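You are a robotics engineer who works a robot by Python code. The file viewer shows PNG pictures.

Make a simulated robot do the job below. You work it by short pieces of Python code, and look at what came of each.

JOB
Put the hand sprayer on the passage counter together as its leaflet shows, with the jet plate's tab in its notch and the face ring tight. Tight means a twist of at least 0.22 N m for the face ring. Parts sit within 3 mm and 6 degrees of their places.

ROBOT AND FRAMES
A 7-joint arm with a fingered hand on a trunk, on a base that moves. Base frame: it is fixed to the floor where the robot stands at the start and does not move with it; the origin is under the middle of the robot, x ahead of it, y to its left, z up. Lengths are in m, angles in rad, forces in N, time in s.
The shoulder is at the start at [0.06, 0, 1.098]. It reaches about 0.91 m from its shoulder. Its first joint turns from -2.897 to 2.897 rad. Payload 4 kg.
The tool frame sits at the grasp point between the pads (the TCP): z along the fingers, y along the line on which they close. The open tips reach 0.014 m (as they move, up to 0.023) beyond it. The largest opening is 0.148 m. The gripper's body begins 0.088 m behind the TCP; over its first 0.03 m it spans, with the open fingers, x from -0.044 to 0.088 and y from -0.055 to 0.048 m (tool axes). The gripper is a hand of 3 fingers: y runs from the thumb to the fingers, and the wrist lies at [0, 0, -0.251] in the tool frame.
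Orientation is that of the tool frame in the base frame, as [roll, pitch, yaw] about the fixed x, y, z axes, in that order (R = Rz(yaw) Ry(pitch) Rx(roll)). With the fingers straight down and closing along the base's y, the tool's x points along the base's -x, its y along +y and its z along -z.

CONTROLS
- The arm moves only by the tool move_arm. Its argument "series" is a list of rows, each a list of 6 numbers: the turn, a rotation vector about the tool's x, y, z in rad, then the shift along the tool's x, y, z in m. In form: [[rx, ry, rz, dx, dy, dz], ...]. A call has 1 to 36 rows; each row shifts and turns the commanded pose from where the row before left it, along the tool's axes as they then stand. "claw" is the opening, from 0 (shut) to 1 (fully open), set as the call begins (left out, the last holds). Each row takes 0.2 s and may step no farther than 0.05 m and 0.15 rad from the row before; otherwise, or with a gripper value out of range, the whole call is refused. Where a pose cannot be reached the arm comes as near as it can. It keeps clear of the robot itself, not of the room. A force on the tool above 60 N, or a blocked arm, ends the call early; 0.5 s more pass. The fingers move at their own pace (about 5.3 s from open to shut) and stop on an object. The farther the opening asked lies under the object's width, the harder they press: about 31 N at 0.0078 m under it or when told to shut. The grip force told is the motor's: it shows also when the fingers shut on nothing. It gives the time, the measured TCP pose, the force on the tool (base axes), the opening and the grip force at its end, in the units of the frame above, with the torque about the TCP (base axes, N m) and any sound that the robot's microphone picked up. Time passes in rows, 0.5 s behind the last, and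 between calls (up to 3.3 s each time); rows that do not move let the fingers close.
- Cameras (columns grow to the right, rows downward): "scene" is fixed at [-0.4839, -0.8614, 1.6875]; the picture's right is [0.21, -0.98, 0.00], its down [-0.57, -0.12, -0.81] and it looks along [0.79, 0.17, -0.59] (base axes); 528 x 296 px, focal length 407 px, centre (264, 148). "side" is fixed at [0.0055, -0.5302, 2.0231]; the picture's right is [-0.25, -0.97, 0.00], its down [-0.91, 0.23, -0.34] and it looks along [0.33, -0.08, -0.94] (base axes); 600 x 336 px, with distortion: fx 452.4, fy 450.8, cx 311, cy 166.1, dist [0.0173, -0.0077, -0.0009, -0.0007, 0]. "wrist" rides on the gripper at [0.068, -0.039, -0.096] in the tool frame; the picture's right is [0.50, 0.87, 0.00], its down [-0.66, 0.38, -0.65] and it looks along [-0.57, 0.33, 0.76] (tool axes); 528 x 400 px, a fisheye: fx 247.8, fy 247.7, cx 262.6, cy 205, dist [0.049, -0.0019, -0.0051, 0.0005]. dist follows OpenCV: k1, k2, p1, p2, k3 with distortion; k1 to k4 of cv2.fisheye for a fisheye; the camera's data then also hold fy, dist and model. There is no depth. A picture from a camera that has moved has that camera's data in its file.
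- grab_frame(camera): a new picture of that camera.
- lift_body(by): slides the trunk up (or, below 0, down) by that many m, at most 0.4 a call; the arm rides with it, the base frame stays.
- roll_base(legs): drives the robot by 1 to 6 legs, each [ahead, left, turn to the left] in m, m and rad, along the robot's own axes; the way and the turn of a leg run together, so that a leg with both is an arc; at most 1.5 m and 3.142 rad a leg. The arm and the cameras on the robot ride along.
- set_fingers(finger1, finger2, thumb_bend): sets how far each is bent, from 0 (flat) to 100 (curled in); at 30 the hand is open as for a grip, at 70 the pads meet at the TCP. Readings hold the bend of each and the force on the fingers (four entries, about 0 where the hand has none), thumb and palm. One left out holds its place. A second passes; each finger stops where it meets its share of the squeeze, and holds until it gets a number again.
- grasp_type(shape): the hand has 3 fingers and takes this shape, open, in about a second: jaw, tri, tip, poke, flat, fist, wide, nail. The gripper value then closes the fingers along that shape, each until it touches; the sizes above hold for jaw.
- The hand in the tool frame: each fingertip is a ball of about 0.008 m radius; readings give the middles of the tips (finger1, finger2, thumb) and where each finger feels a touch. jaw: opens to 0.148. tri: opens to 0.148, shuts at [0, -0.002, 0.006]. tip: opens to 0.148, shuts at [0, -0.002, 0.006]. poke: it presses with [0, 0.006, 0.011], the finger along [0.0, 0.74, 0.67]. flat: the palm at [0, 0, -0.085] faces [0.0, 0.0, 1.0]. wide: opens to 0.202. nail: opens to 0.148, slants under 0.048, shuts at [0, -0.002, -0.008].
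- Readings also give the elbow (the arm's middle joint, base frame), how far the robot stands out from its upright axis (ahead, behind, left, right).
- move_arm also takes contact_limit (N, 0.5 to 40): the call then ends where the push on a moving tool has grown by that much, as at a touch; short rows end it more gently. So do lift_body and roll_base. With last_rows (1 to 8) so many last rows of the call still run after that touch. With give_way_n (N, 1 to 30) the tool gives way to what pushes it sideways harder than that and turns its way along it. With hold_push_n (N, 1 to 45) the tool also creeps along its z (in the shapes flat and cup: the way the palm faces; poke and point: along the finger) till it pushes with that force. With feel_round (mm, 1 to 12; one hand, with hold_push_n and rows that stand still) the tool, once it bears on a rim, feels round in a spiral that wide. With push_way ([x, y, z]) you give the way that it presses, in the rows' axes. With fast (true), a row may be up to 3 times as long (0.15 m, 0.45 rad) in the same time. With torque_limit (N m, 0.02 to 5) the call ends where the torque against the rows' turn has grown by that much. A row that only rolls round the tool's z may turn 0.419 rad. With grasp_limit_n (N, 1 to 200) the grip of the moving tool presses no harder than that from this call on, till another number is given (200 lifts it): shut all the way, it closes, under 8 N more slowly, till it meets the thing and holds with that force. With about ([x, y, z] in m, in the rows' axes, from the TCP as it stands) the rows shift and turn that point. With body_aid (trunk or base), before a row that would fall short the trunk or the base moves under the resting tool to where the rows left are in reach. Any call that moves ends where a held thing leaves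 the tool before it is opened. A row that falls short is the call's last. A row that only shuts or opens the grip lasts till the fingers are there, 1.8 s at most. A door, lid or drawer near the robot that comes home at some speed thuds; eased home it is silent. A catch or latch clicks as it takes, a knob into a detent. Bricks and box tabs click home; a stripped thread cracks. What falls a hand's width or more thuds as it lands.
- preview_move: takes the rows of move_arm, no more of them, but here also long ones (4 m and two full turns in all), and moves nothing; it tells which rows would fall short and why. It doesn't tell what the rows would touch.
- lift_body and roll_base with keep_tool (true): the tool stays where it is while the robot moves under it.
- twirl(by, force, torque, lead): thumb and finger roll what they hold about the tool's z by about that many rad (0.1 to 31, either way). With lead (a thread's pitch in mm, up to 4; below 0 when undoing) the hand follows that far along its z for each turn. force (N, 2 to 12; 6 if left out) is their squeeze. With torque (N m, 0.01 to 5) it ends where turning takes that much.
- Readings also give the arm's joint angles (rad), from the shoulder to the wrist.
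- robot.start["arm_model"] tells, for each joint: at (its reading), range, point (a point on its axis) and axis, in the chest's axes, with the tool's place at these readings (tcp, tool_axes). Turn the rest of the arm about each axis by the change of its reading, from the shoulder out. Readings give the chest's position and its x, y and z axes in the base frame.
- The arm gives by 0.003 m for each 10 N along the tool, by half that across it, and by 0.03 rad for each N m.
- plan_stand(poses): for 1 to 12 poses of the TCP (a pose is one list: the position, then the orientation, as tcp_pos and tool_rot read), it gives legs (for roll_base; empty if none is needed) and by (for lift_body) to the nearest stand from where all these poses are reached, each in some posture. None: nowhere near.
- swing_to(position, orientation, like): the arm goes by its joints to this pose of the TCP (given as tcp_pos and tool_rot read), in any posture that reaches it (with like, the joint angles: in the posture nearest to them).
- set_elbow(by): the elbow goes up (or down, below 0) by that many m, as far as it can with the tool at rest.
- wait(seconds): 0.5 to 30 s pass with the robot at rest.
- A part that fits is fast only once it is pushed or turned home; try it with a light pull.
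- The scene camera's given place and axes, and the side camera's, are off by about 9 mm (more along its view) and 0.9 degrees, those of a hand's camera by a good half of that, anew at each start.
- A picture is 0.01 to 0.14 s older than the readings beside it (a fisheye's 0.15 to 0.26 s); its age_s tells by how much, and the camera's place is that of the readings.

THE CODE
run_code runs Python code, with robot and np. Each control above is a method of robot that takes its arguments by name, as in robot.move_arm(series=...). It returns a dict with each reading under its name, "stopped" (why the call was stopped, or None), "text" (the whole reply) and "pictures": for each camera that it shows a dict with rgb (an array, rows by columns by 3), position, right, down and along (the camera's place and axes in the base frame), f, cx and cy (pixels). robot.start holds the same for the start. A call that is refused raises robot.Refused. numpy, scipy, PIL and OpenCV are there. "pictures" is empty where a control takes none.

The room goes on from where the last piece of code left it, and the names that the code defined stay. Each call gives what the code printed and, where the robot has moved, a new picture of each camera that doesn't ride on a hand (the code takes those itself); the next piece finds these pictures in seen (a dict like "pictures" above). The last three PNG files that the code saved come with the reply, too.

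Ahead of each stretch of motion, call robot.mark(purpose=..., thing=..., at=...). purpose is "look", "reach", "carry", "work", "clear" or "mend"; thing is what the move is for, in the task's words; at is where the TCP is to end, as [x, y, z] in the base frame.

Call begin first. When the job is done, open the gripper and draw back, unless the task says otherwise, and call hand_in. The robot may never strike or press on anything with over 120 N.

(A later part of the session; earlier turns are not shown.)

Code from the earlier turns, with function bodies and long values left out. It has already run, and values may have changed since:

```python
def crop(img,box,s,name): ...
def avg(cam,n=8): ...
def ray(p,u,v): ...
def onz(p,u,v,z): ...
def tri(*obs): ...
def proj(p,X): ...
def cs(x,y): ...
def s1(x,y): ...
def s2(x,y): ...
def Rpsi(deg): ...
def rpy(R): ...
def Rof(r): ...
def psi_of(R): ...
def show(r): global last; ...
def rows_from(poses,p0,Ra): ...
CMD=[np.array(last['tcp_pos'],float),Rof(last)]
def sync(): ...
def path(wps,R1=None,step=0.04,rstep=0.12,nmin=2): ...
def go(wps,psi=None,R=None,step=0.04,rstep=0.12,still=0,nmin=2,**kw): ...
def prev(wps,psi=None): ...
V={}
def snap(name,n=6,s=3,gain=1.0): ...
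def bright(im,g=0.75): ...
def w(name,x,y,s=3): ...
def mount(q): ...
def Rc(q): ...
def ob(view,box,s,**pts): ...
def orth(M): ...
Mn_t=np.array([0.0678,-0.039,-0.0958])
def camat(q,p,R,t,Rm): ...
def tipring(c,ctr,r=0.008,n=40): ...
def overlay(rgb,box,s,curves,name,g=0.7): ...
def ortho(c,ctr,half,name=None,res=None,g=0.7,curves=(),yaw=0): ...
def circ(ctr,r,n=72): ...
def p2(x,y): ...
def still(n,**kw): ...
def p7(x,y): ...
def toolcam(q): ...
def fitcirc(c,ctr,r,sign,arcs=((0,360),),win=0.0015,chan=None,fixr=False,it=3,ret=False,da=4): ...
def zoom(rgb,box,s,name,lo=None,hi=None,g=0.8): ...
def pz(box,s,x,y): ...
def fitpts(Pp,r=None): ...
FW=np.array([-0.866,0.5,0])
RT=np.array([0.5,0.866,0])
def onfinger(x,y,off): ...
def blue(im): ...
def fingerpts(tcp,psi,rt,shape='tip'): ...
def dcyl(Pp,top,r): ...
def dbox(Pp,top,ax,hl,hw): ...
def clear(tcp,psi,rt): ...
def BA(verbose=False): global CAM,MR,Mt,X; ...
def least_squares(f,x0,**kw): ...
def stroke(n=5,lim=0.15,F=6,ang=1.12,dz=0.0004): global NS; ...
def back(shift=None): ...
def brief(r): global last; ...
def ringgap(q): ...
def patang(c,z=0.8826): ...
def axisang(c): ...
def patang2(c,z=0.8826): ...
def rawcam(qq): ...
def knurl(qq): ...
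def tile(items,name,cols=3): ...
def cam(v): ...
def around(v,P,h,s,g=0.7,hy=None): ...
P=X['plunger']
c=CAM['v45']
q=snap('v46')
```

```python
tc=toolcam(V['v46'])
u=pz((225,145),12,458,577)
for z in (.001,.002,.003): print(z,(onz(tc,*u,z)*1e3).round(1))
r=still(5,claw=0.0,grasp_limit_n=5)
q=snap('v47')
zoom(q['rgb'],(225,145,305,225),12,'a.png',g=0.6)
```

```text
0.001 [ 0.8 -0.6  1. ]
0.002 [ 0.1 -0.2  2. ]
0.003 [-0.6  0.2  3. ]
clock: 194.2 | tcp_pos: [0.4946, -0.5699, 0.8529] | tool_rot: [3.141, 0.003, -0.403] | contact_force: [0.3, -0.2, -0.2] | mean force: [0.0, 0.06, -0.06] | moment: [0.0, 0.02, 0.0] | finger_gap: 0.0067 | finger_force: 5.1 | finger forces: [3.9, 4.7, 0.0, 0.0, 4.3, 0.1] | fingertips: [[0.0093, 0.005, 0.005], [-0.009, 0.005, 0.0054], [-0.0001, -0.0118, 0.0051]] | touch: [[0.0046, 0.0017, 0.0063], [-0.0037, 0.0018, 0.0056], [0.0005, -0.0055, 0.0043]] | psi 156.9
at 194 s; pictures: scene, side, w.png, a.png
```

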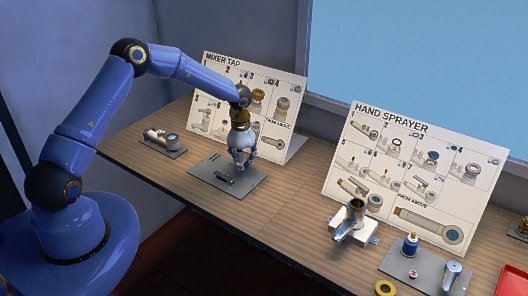

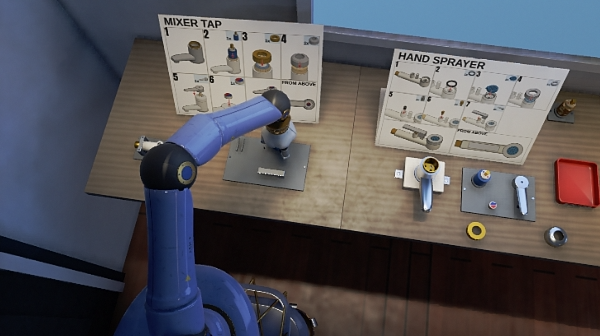

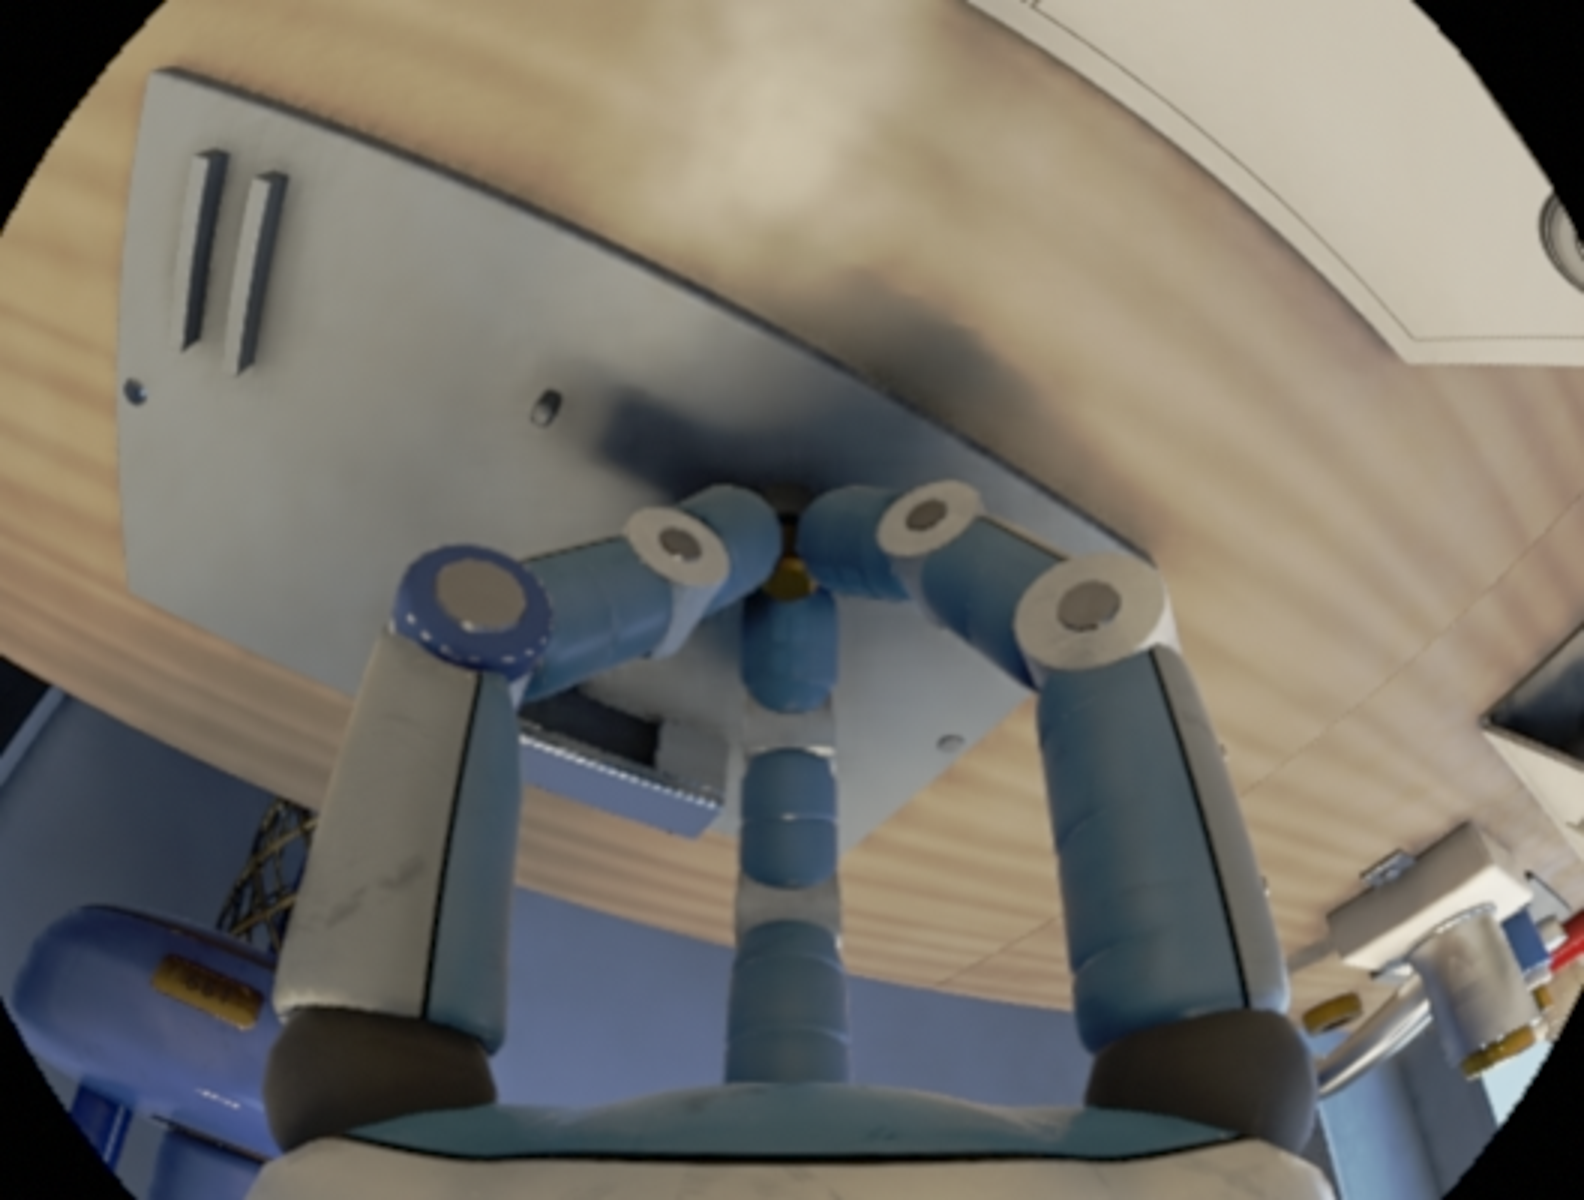

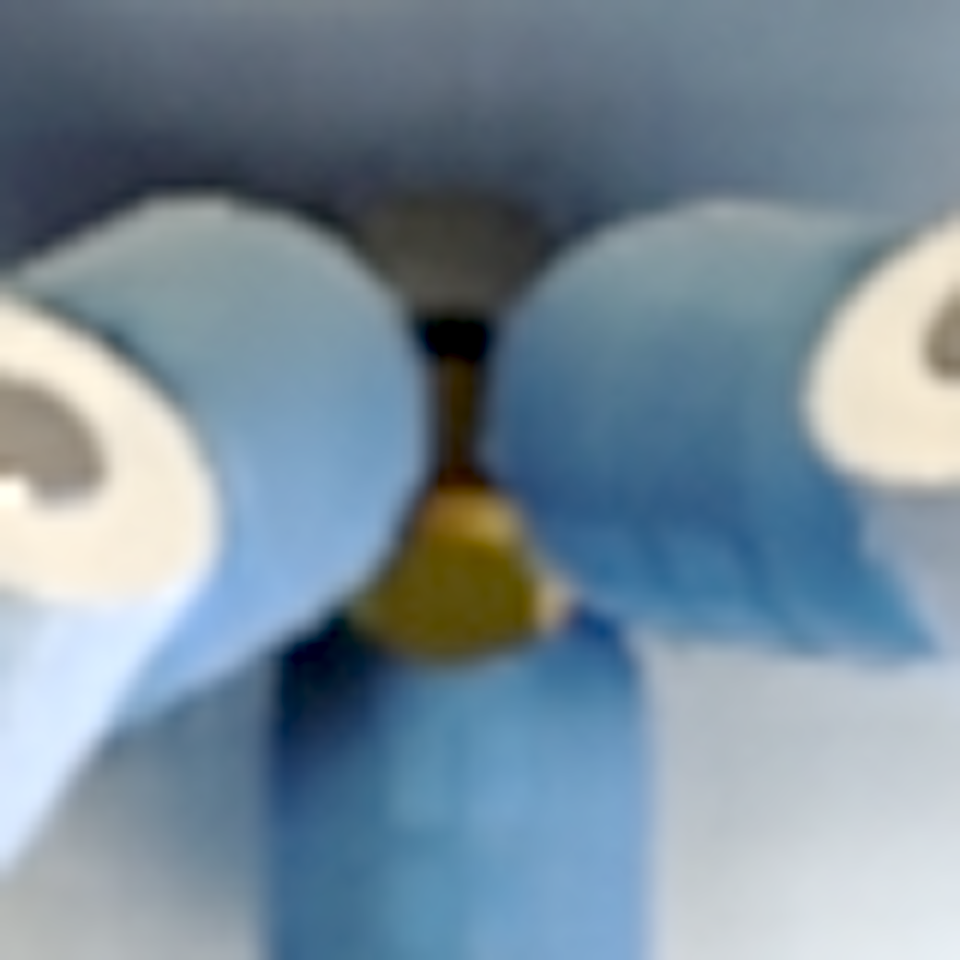

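```python
robot.mark(purpose='carry',thing='plunger',at=[0.5768,-0.2472,0.8945])
r=go([0.4957,-0.5692,0.869],psi=-203,step=0.007)
q=snap('v48');zoom(q['rgb'],(225,145,305,225),12,'b.png',g=0.6)
if not r['stopped'] and r['finger_gap']>0.005:
    r=go([[0.505,-0.535,0.915],[0.55,-0.36,0.94],[0.574,-0.258,0.93],[0.5768,-0.2472,0.9095]],psi=-203,still=2)
    q=snap('v49');zoom(q['rgb'],(225,130,305,210),12,'a.png',g=0.6)
```

```text
clock: 195.2 | tcp_pos: [0.4941, -0.5708, 0.8688] | tool_rot: [3.141, 0.002, -0.403] | contact_force: [-0.4, 0.2, -0.6] | moment: [0.0, -0.01, 0.02] | finger_gap: 0.0067 | finger_force: 5.0 | finger forces: [4.0, 4.7, 0.1, 0.1, 4.2, 0.0] | fingertips: [[0.0093, 0.005, 0.005], [-0.009, 0.005, 0.0054], [-0.0001, -0.0118, 0.0051]] | touch: [[0.0039, 0.0024, 0.0062], [-0.0042, 0.0019, 0.006], [0.0002, -0.0053, 0.0055]] | psi 156.9
  meas-cmd mm [-1.6 -1.6 -0.2] rot [ 0.0002  0.0021 -0.0016]
clock: 198.0 | tcp_pos: [0.5749, -0.2473, 0.9094] | tool_rot: [3.141, 0.003, -0.403] | contact_force: [0.0, 0.0, -0.1] | mean force: [0.34, -0.28, -0.88] | moment: [0.03, 0.0, -0.01] | finger_gap: 0.0086 | finger_force: 5.0 | finger forces: [3.7, 4.2, 0.1, 0.0, 4.6, 0.0] | fingertips: [[0.0093, 0.005, 0.005], [-0.0085, 0.0047, 0.0052], [-0.0001, -0.0118, 0.0051]] | touch: [[0.0035, 0.0004, 0.0056], [-0.0034, 0.0012, 0.0053], [0.0002, -0.0048, 0.005]] | psi 156.9
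  meas-cmd mm [-1.9 -0.1 -0.1] rot [ 0.0006  0.003  -0.0016]
at 198 s; pictures: scene, side, b.png, w.png, a.png
```

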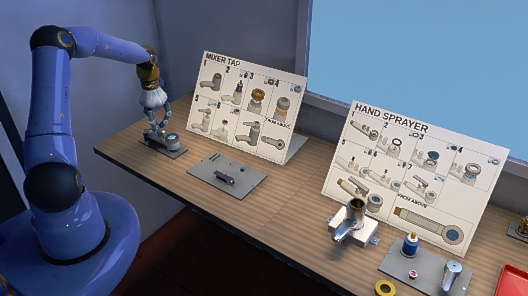

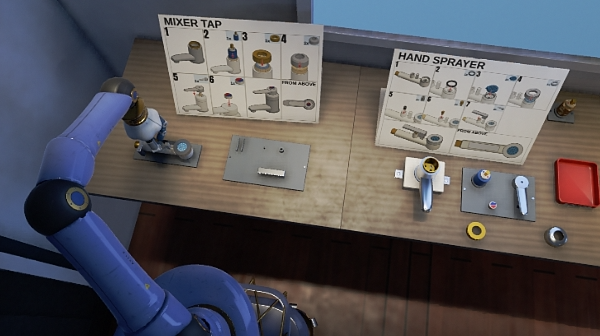

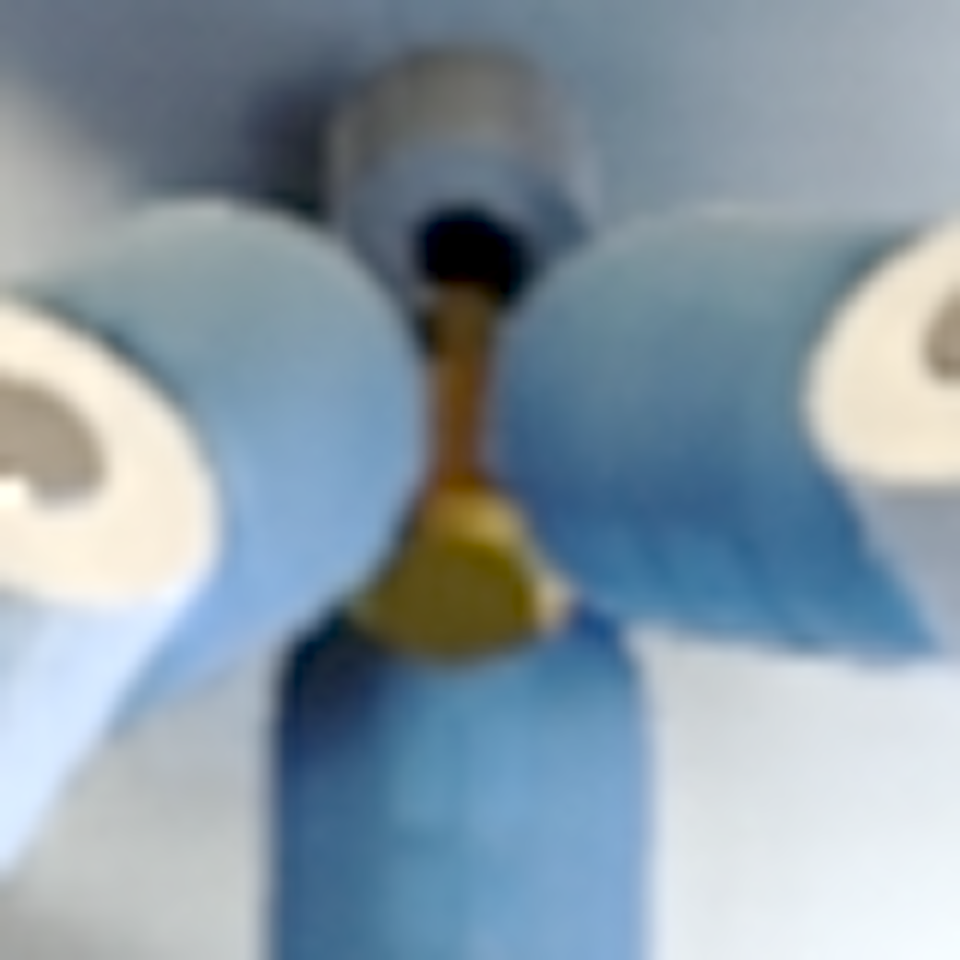

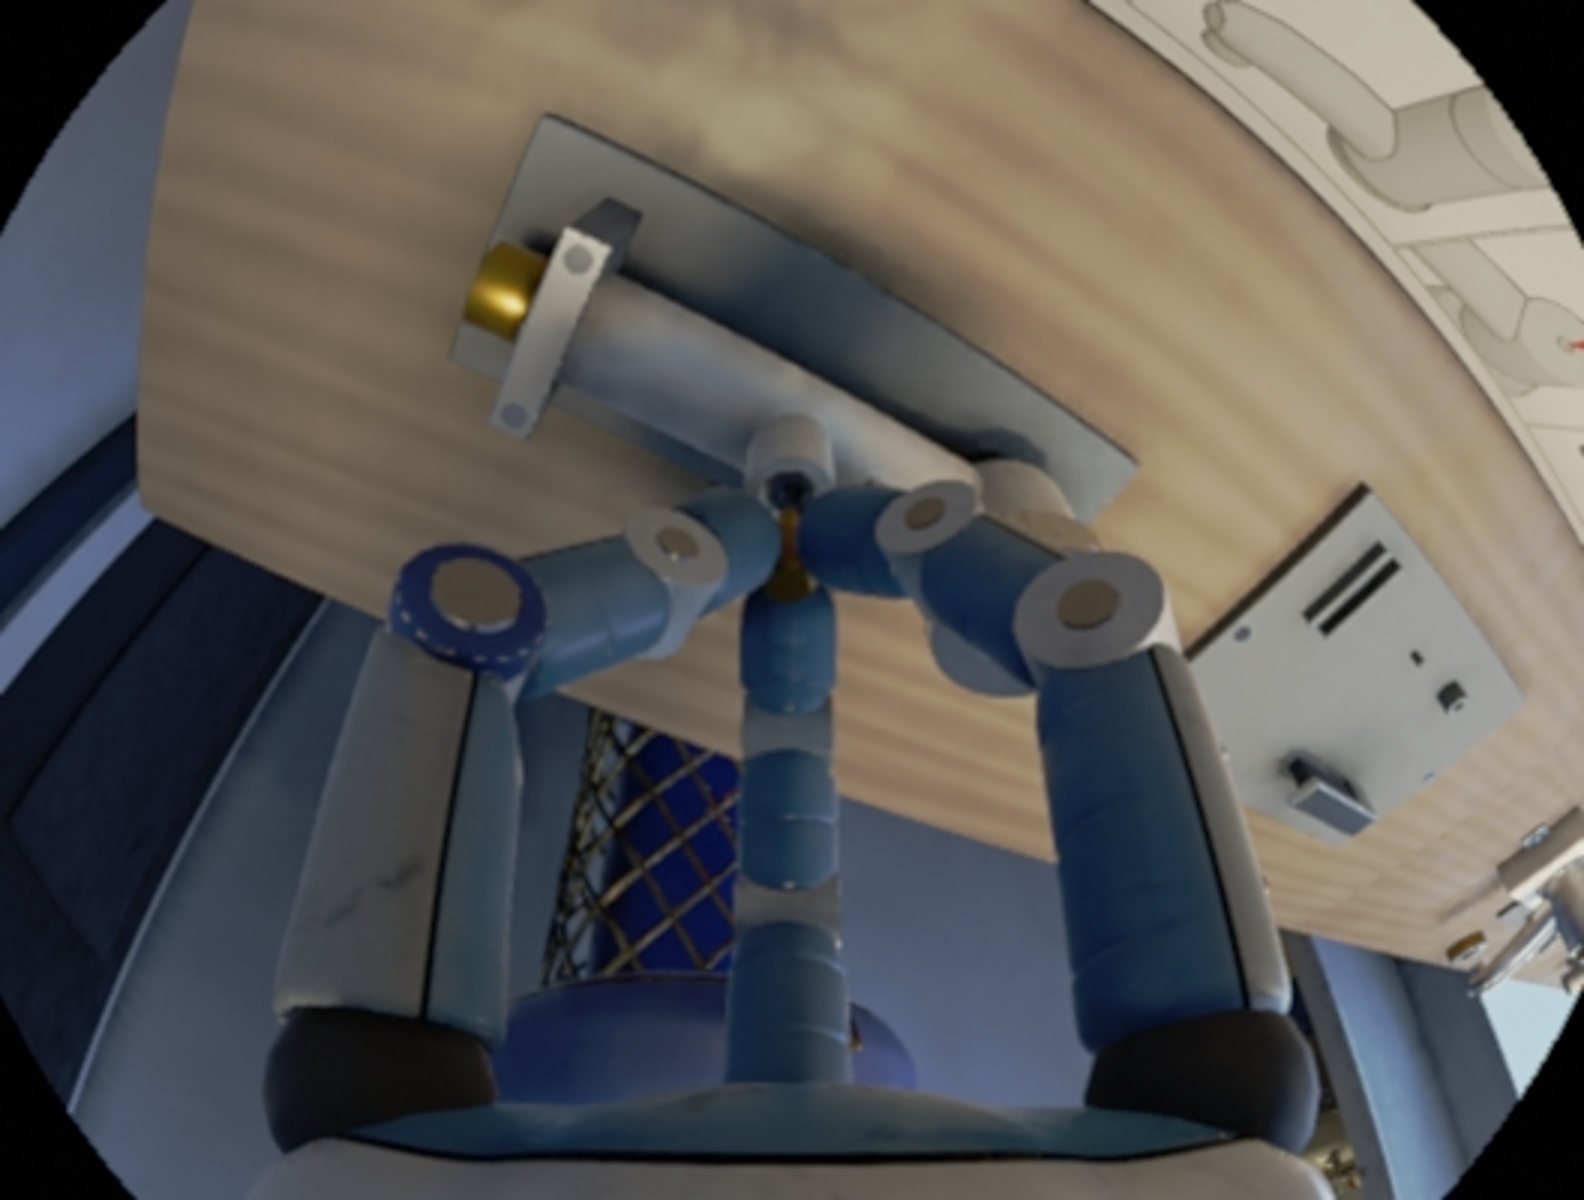

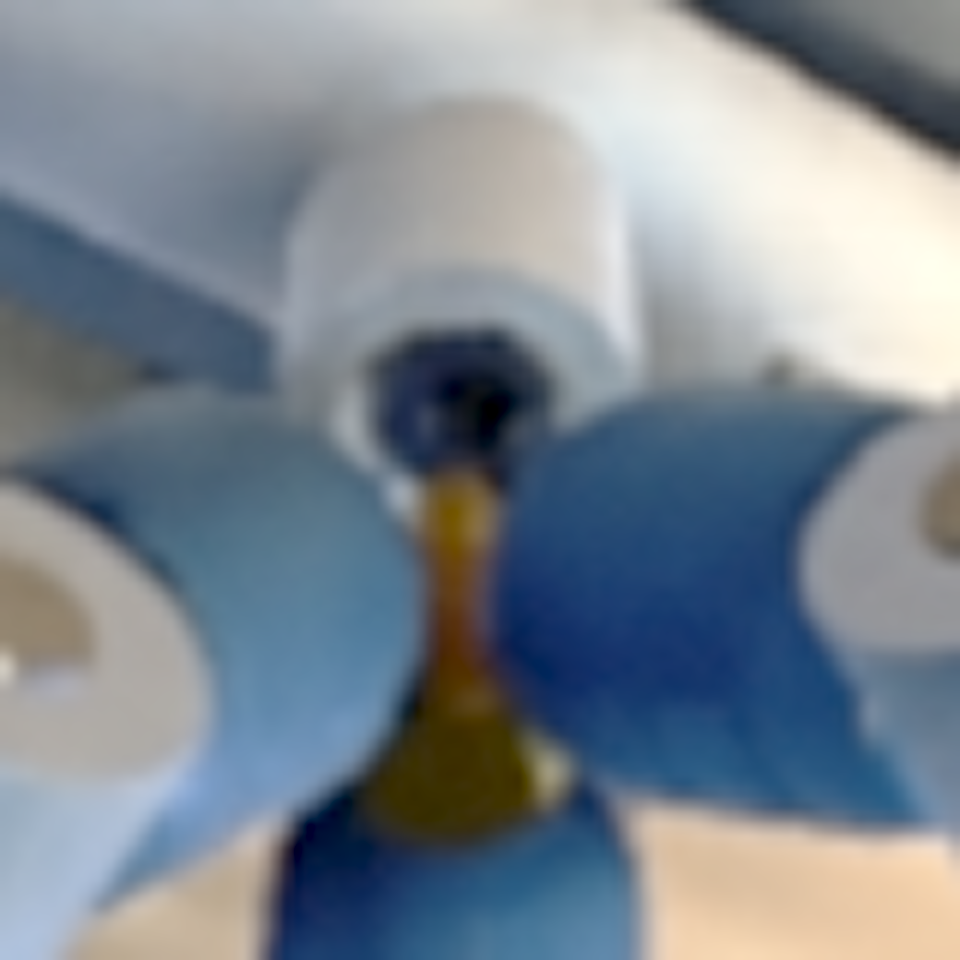

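```python
ob('v47',(0,0),3,mat_bl=(149,71),mat_fl=(127,592),scr_l=(134,392),scr_r=(950,743),lev_fr=(694,839),lev_br=(724,805))
ob('v47',(225,145),12,plunger=(455,598))
ob('v49',(0,0),3,pl_bl=(543,116),pl_fl=(448,358),pl_br=(1140,466),cs_b=(577,259),cs_f=(513,414),scr_l=(1242,634),scr_r=(1429,777))
ob('v49',(225,130),12,bore=(460,412))
ob('v44',(0,0),3,pl_bl=(536,63),pl_fl=(442,292),pl_br=(1106,403),cs_b=(563,181),cs_f=(499,331),scr_l=(1216,578),scr_r=(1412,743),bore=(758,399))
BA()
for v,k in (('v47','plunger'),('v49','bore'),('v43','bore')):
    c=CAM[v];t=c['R'].T@(X[k]-c['tcp'])*1e3;print(v,c['tcp'].round(4),V[v]['cmd'][0].round(4),k,X[k].round(4),'tool',t.round(1),'FW %.1f RT %.1f'%(t@FW,t@RT))
tc=toolcam(V['v49']);c=CAM['v49']
pt=CAM['v47']['R'].T@(X['plunger']-CAM['v47']['tcp'])
overlay(V['v49']['rgb'],(235,135,295,205),14,[proj(c,circ(X['bore'],.0093)),proj(c,circ(X['bore']-[0,0,.001],.005)),proj(tc,circ(pt,.0035)),proj(tc,circ(pt+[0,0,.013],.0047)),proj(tc,circ(pt+[0,0,.022],.002))],'a.png',g=0.5)
```

```text
cost 351 780 mount [ 0.3 -1.1 -3.8  3.9  2.5 -7.5]
v47 [ 0.4955 -0.5702  0.8525] [ 0.4957 -0.5692  0.852 ] plunger [ 0.495  -0.5698  0.8503] tool [-0.7 -0.1  2.2] FW 0.5 RT -0.4
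v49 [ 0.5764 -0.2474  0.9089] [ 0.5768 -0.2472  0.9095] bore [ 0.5775 -0.2471  0.8797] tool [ 1.  -0.8 29.2] FW -1.3 RT -0.2
v43 [ 0.5765 -0.2459  0.8945] [ 0.5767 -0.2462  0.8947] bore [ 0.5775 -0.2471  0.8797] tool [ 1.4  0.6 14.7] FW -0.9 RT 1.2
at 198 s; pictures: a.png
```

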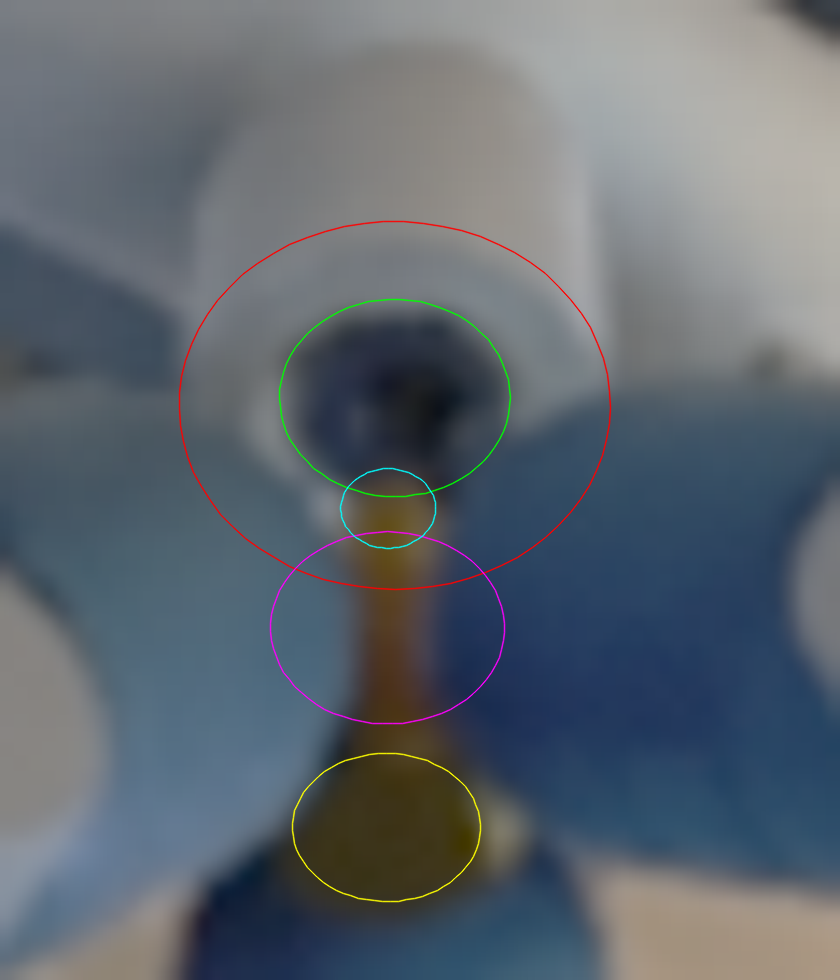

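```python
r=go([0.5778,-0.2471,0.9030],psi=-203,contact_limit=1.5,step=0.004,still=1)
q=snap('v50');zoom(q['rgb'],(235,135,295,205),14,'a.png',g=0.6)
```

```text
clock: 198.9 | tcp_pos: [0.5771, -0.2465, 0.9023] | tool_rot: [3.141, 0.003, -0.403] | contact_force: [-0.3, -0.5, -0.3] | moment: [0.0, -0.02, -0.03] | finger_gap: 0.0087 | finger_force: 5.3 | finger forces: [3.7, 4.1, 0.0, 0.0, 4.6, 0.1] | fingertips: [[0.0093, 0.005, 0.005], [-0.0085, 0.0047, 0.0052], [-0.0001, -0.0118, 0.0051]] | touch: [[0.0039, 0.0013, 0.0047], [-0.004, 0.0016, 0.0051], [-0.0003, -0.0054, 0.0051]] | psi 156.9
  meas-cmd mm [-0.7  0.6 -0.7] rot [ 0.0006  0.003  -0.0016]
at 199 s; pictures: scene, side, w.png, a.png
```

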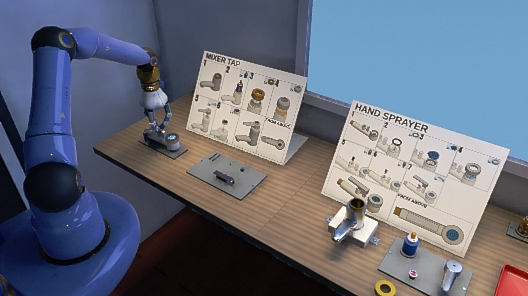

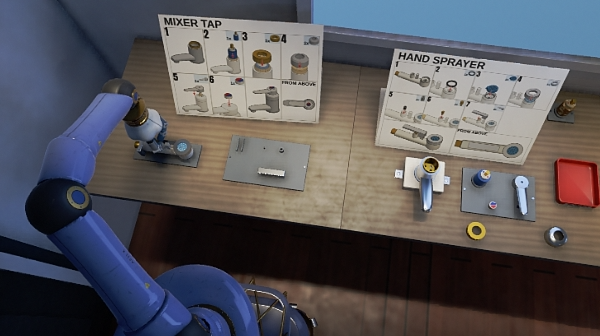

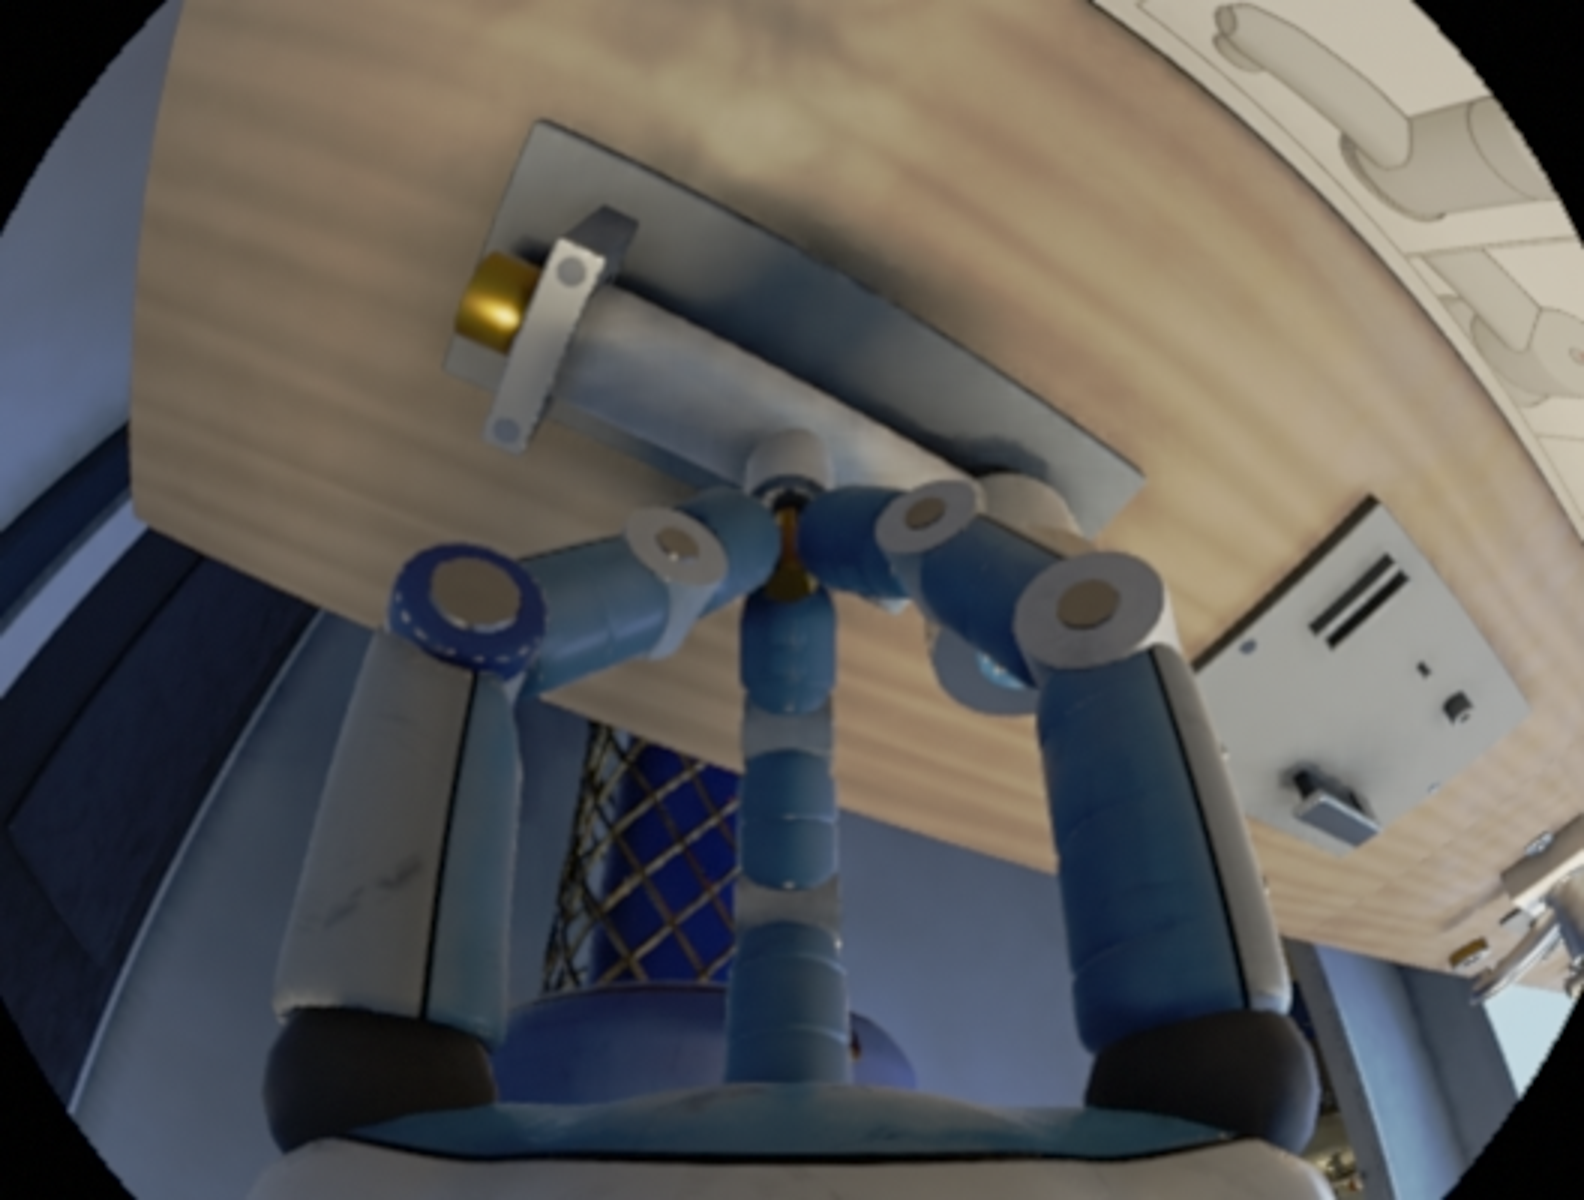

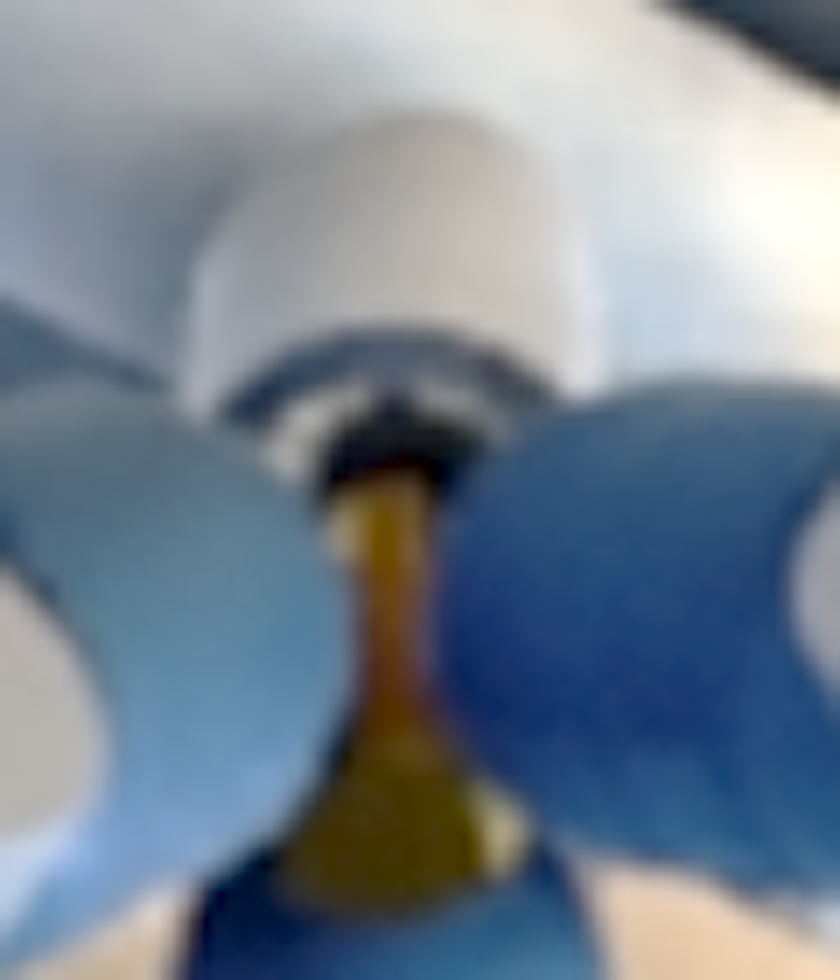

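```python
r=go([0.5778,-0.2473,0.8940],psi=-203,contact_limit=1.8,step=0.002)
q=snap('v51');zoom(q['rgb'],(235,135,295,205),14,'a.png',g=0.6)
```

```text
clock: 200.6 | tcp_pos: [0.5774, -0.2472, 0.8951] | tool_rot: [3.141, 0.003, -0.403] | contact_force: [0.7, 0.1, 0.2] | moment: [0.0, -0.02, 0.01] | finger_gap: 0.0086 | finger_force: 3.4 | finger forces: [3.3, 4.7, 0.0, 0.0, 4.3, 0.1] | fingertips: [[0.009, 0.0072, 0.005], [-0.0098, 0.0046, 0.0056], [-0.0001, -0.0118, 0.0051]] | touch: [[0.0037, 0.0024, 0.0057], [-0.0051, 0.002, 0.0063], [0.0002, -0.0052, 0.0048]] | psi 156.9
  meas-cmd mm [-0.4  0.1  1.1] rot [ 0.0006  0.003  -0.0016]
at 201 s; pictures: scene, side, w.png, a.png
```

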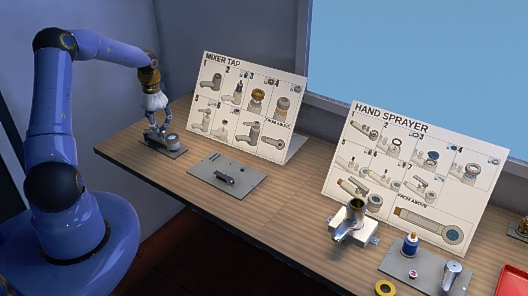

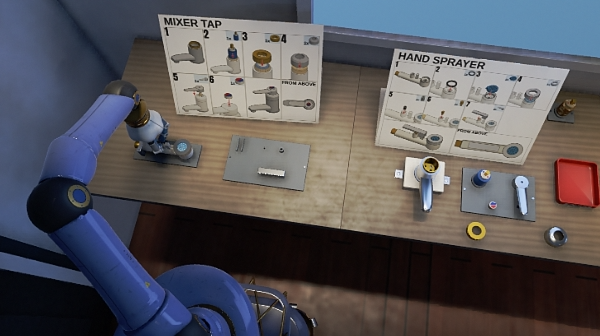

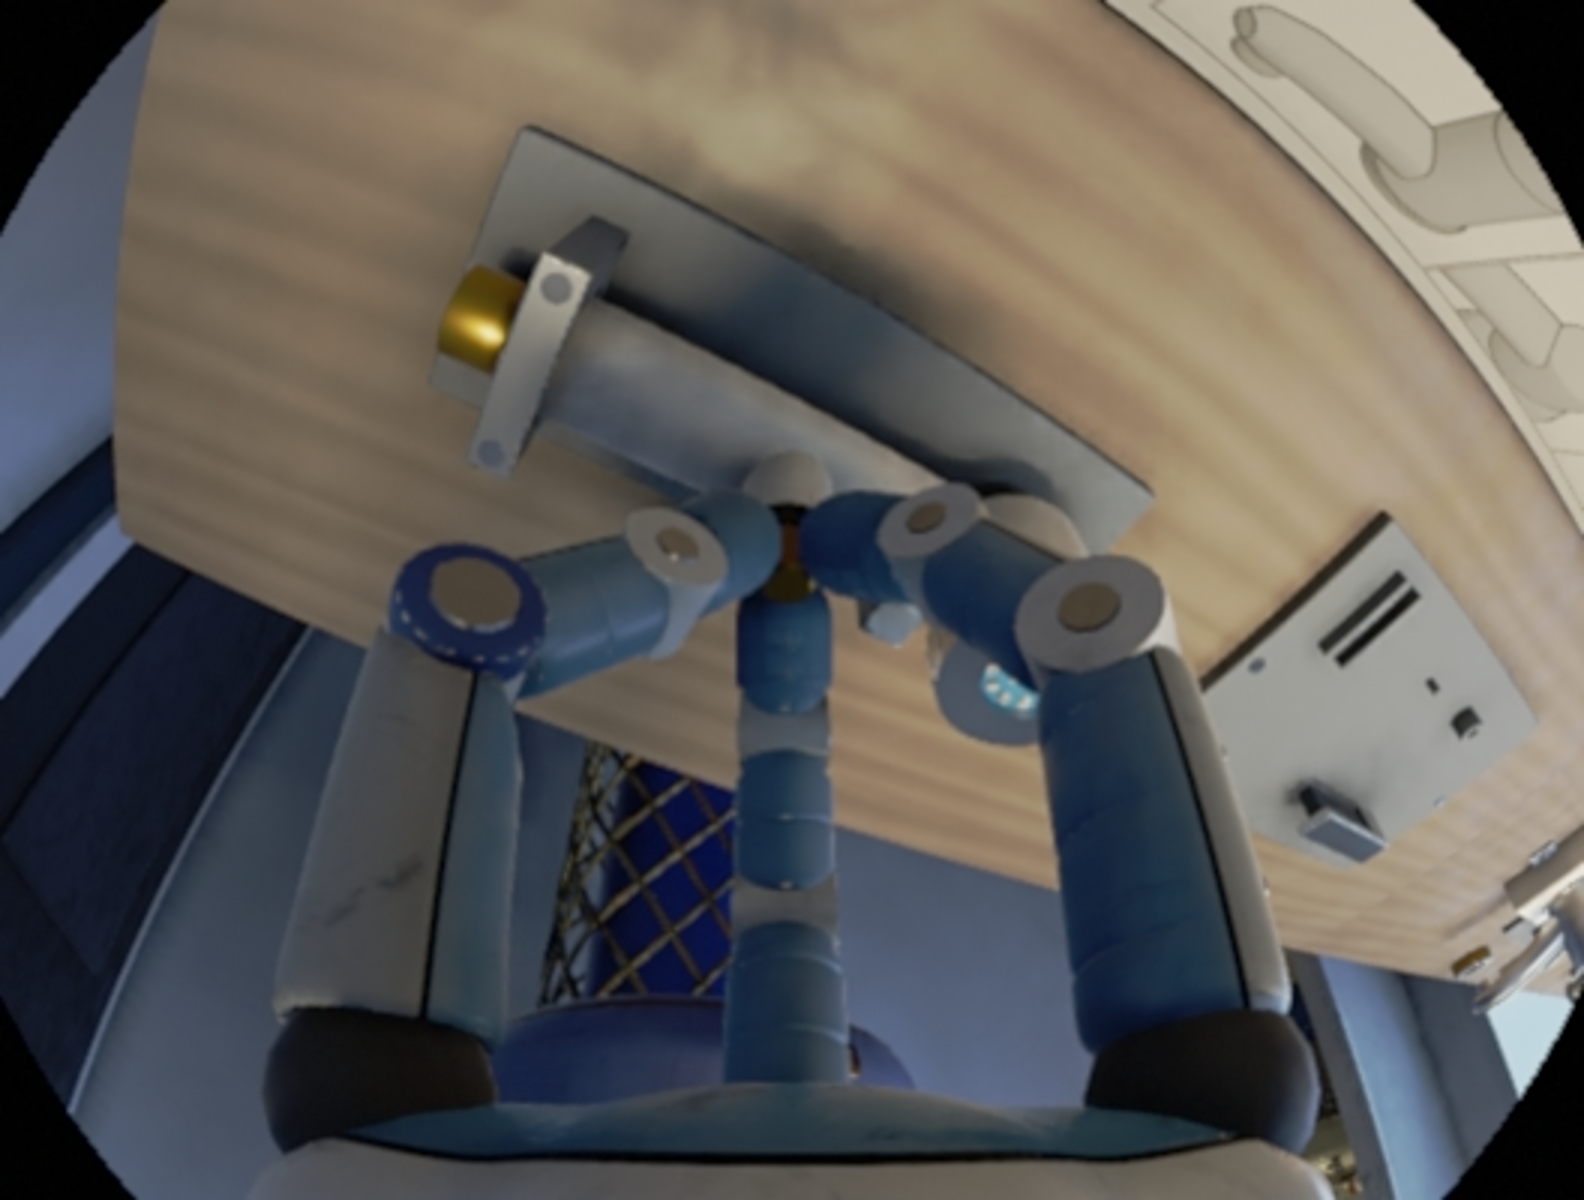

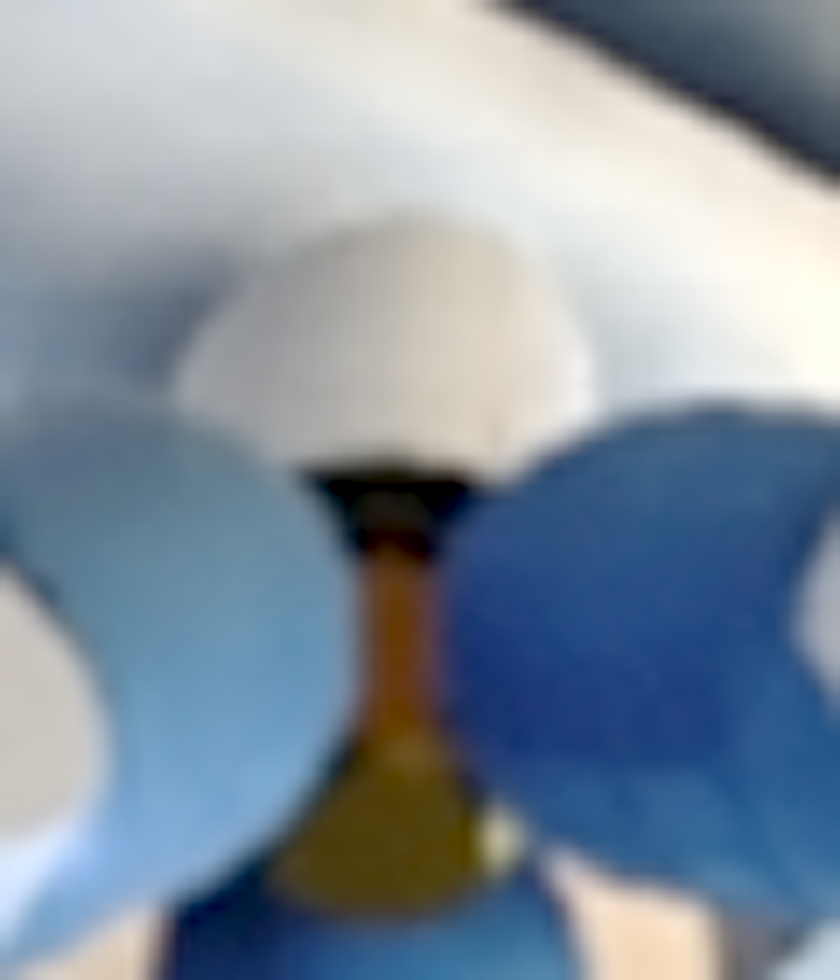

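```python
robot.mark(purpose='clear',thing='plunger',at=[0.562,-0.262,0.932])
r=still(2,claw=0.016/0.1482)
q=snap('v52a');zoom(q['rgb'],(235,135,295,205),14,'b.png',g=0.6)
if r['finger_gap']>0.013:
    r=go([[0.5776,-0.2475,0.912],[0.562,-0.262,0.932]],psi=-203,step=0.015,claw=0.026/0.1482,still=1)
    q=snap('v52');zoom(q['rgb'],(215,85,325,175),11,'a.png',g=0.6)
```

```text
clock: 201.9 | tcp_pos: [0.5774, -0.2472, 0.895] | tool_rot: [3.141, 0.003, -0.403] | contact_force: [0.3, 1.1, -0.5] | mean force: [-0.23, 0.14, 0.15] | moment: [0.0, -0.01, -0.01] | finger_gap: 0.0157 | finger_force: 0.0 | finger forces: [0.1, 0.0, 0.0, 0.0, 0.1, 0.1] | fingertips: [[0.0131, 0.0075, 0.0061], [-0.0139, 0.007, 0.0053], [-0.0002, -0.0152, 0.0061]] | psi 156.9
clock: 203.2 | tcp_pos: [0.5613, -0.2619, 0.9327] | tool_rot: [3.141, 0.002, -0.403] | contact_force: [-0.2, -0.3, -0.4] | moment: [-0.03, 0.0, 0.01] | finger_gap: 0.0267 | finger_force: 0.0 | finger forces: [0.0, 0.0, 0.0, 0.0, 0.0, 0.0] | fingertips: [[0.0176, 0.0093, 0.0057], [-0.0187, 0.0104, 0.0062], [-0.0007, -0.021, 0.0053]] | psi 156.9
  meas-cmd mm [-0.7  0.1  0.7] rot [ 0.0002  0.0021 -0.0016]
at 203 s; pictures: scene, side, b.png, w.png, a.png
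```

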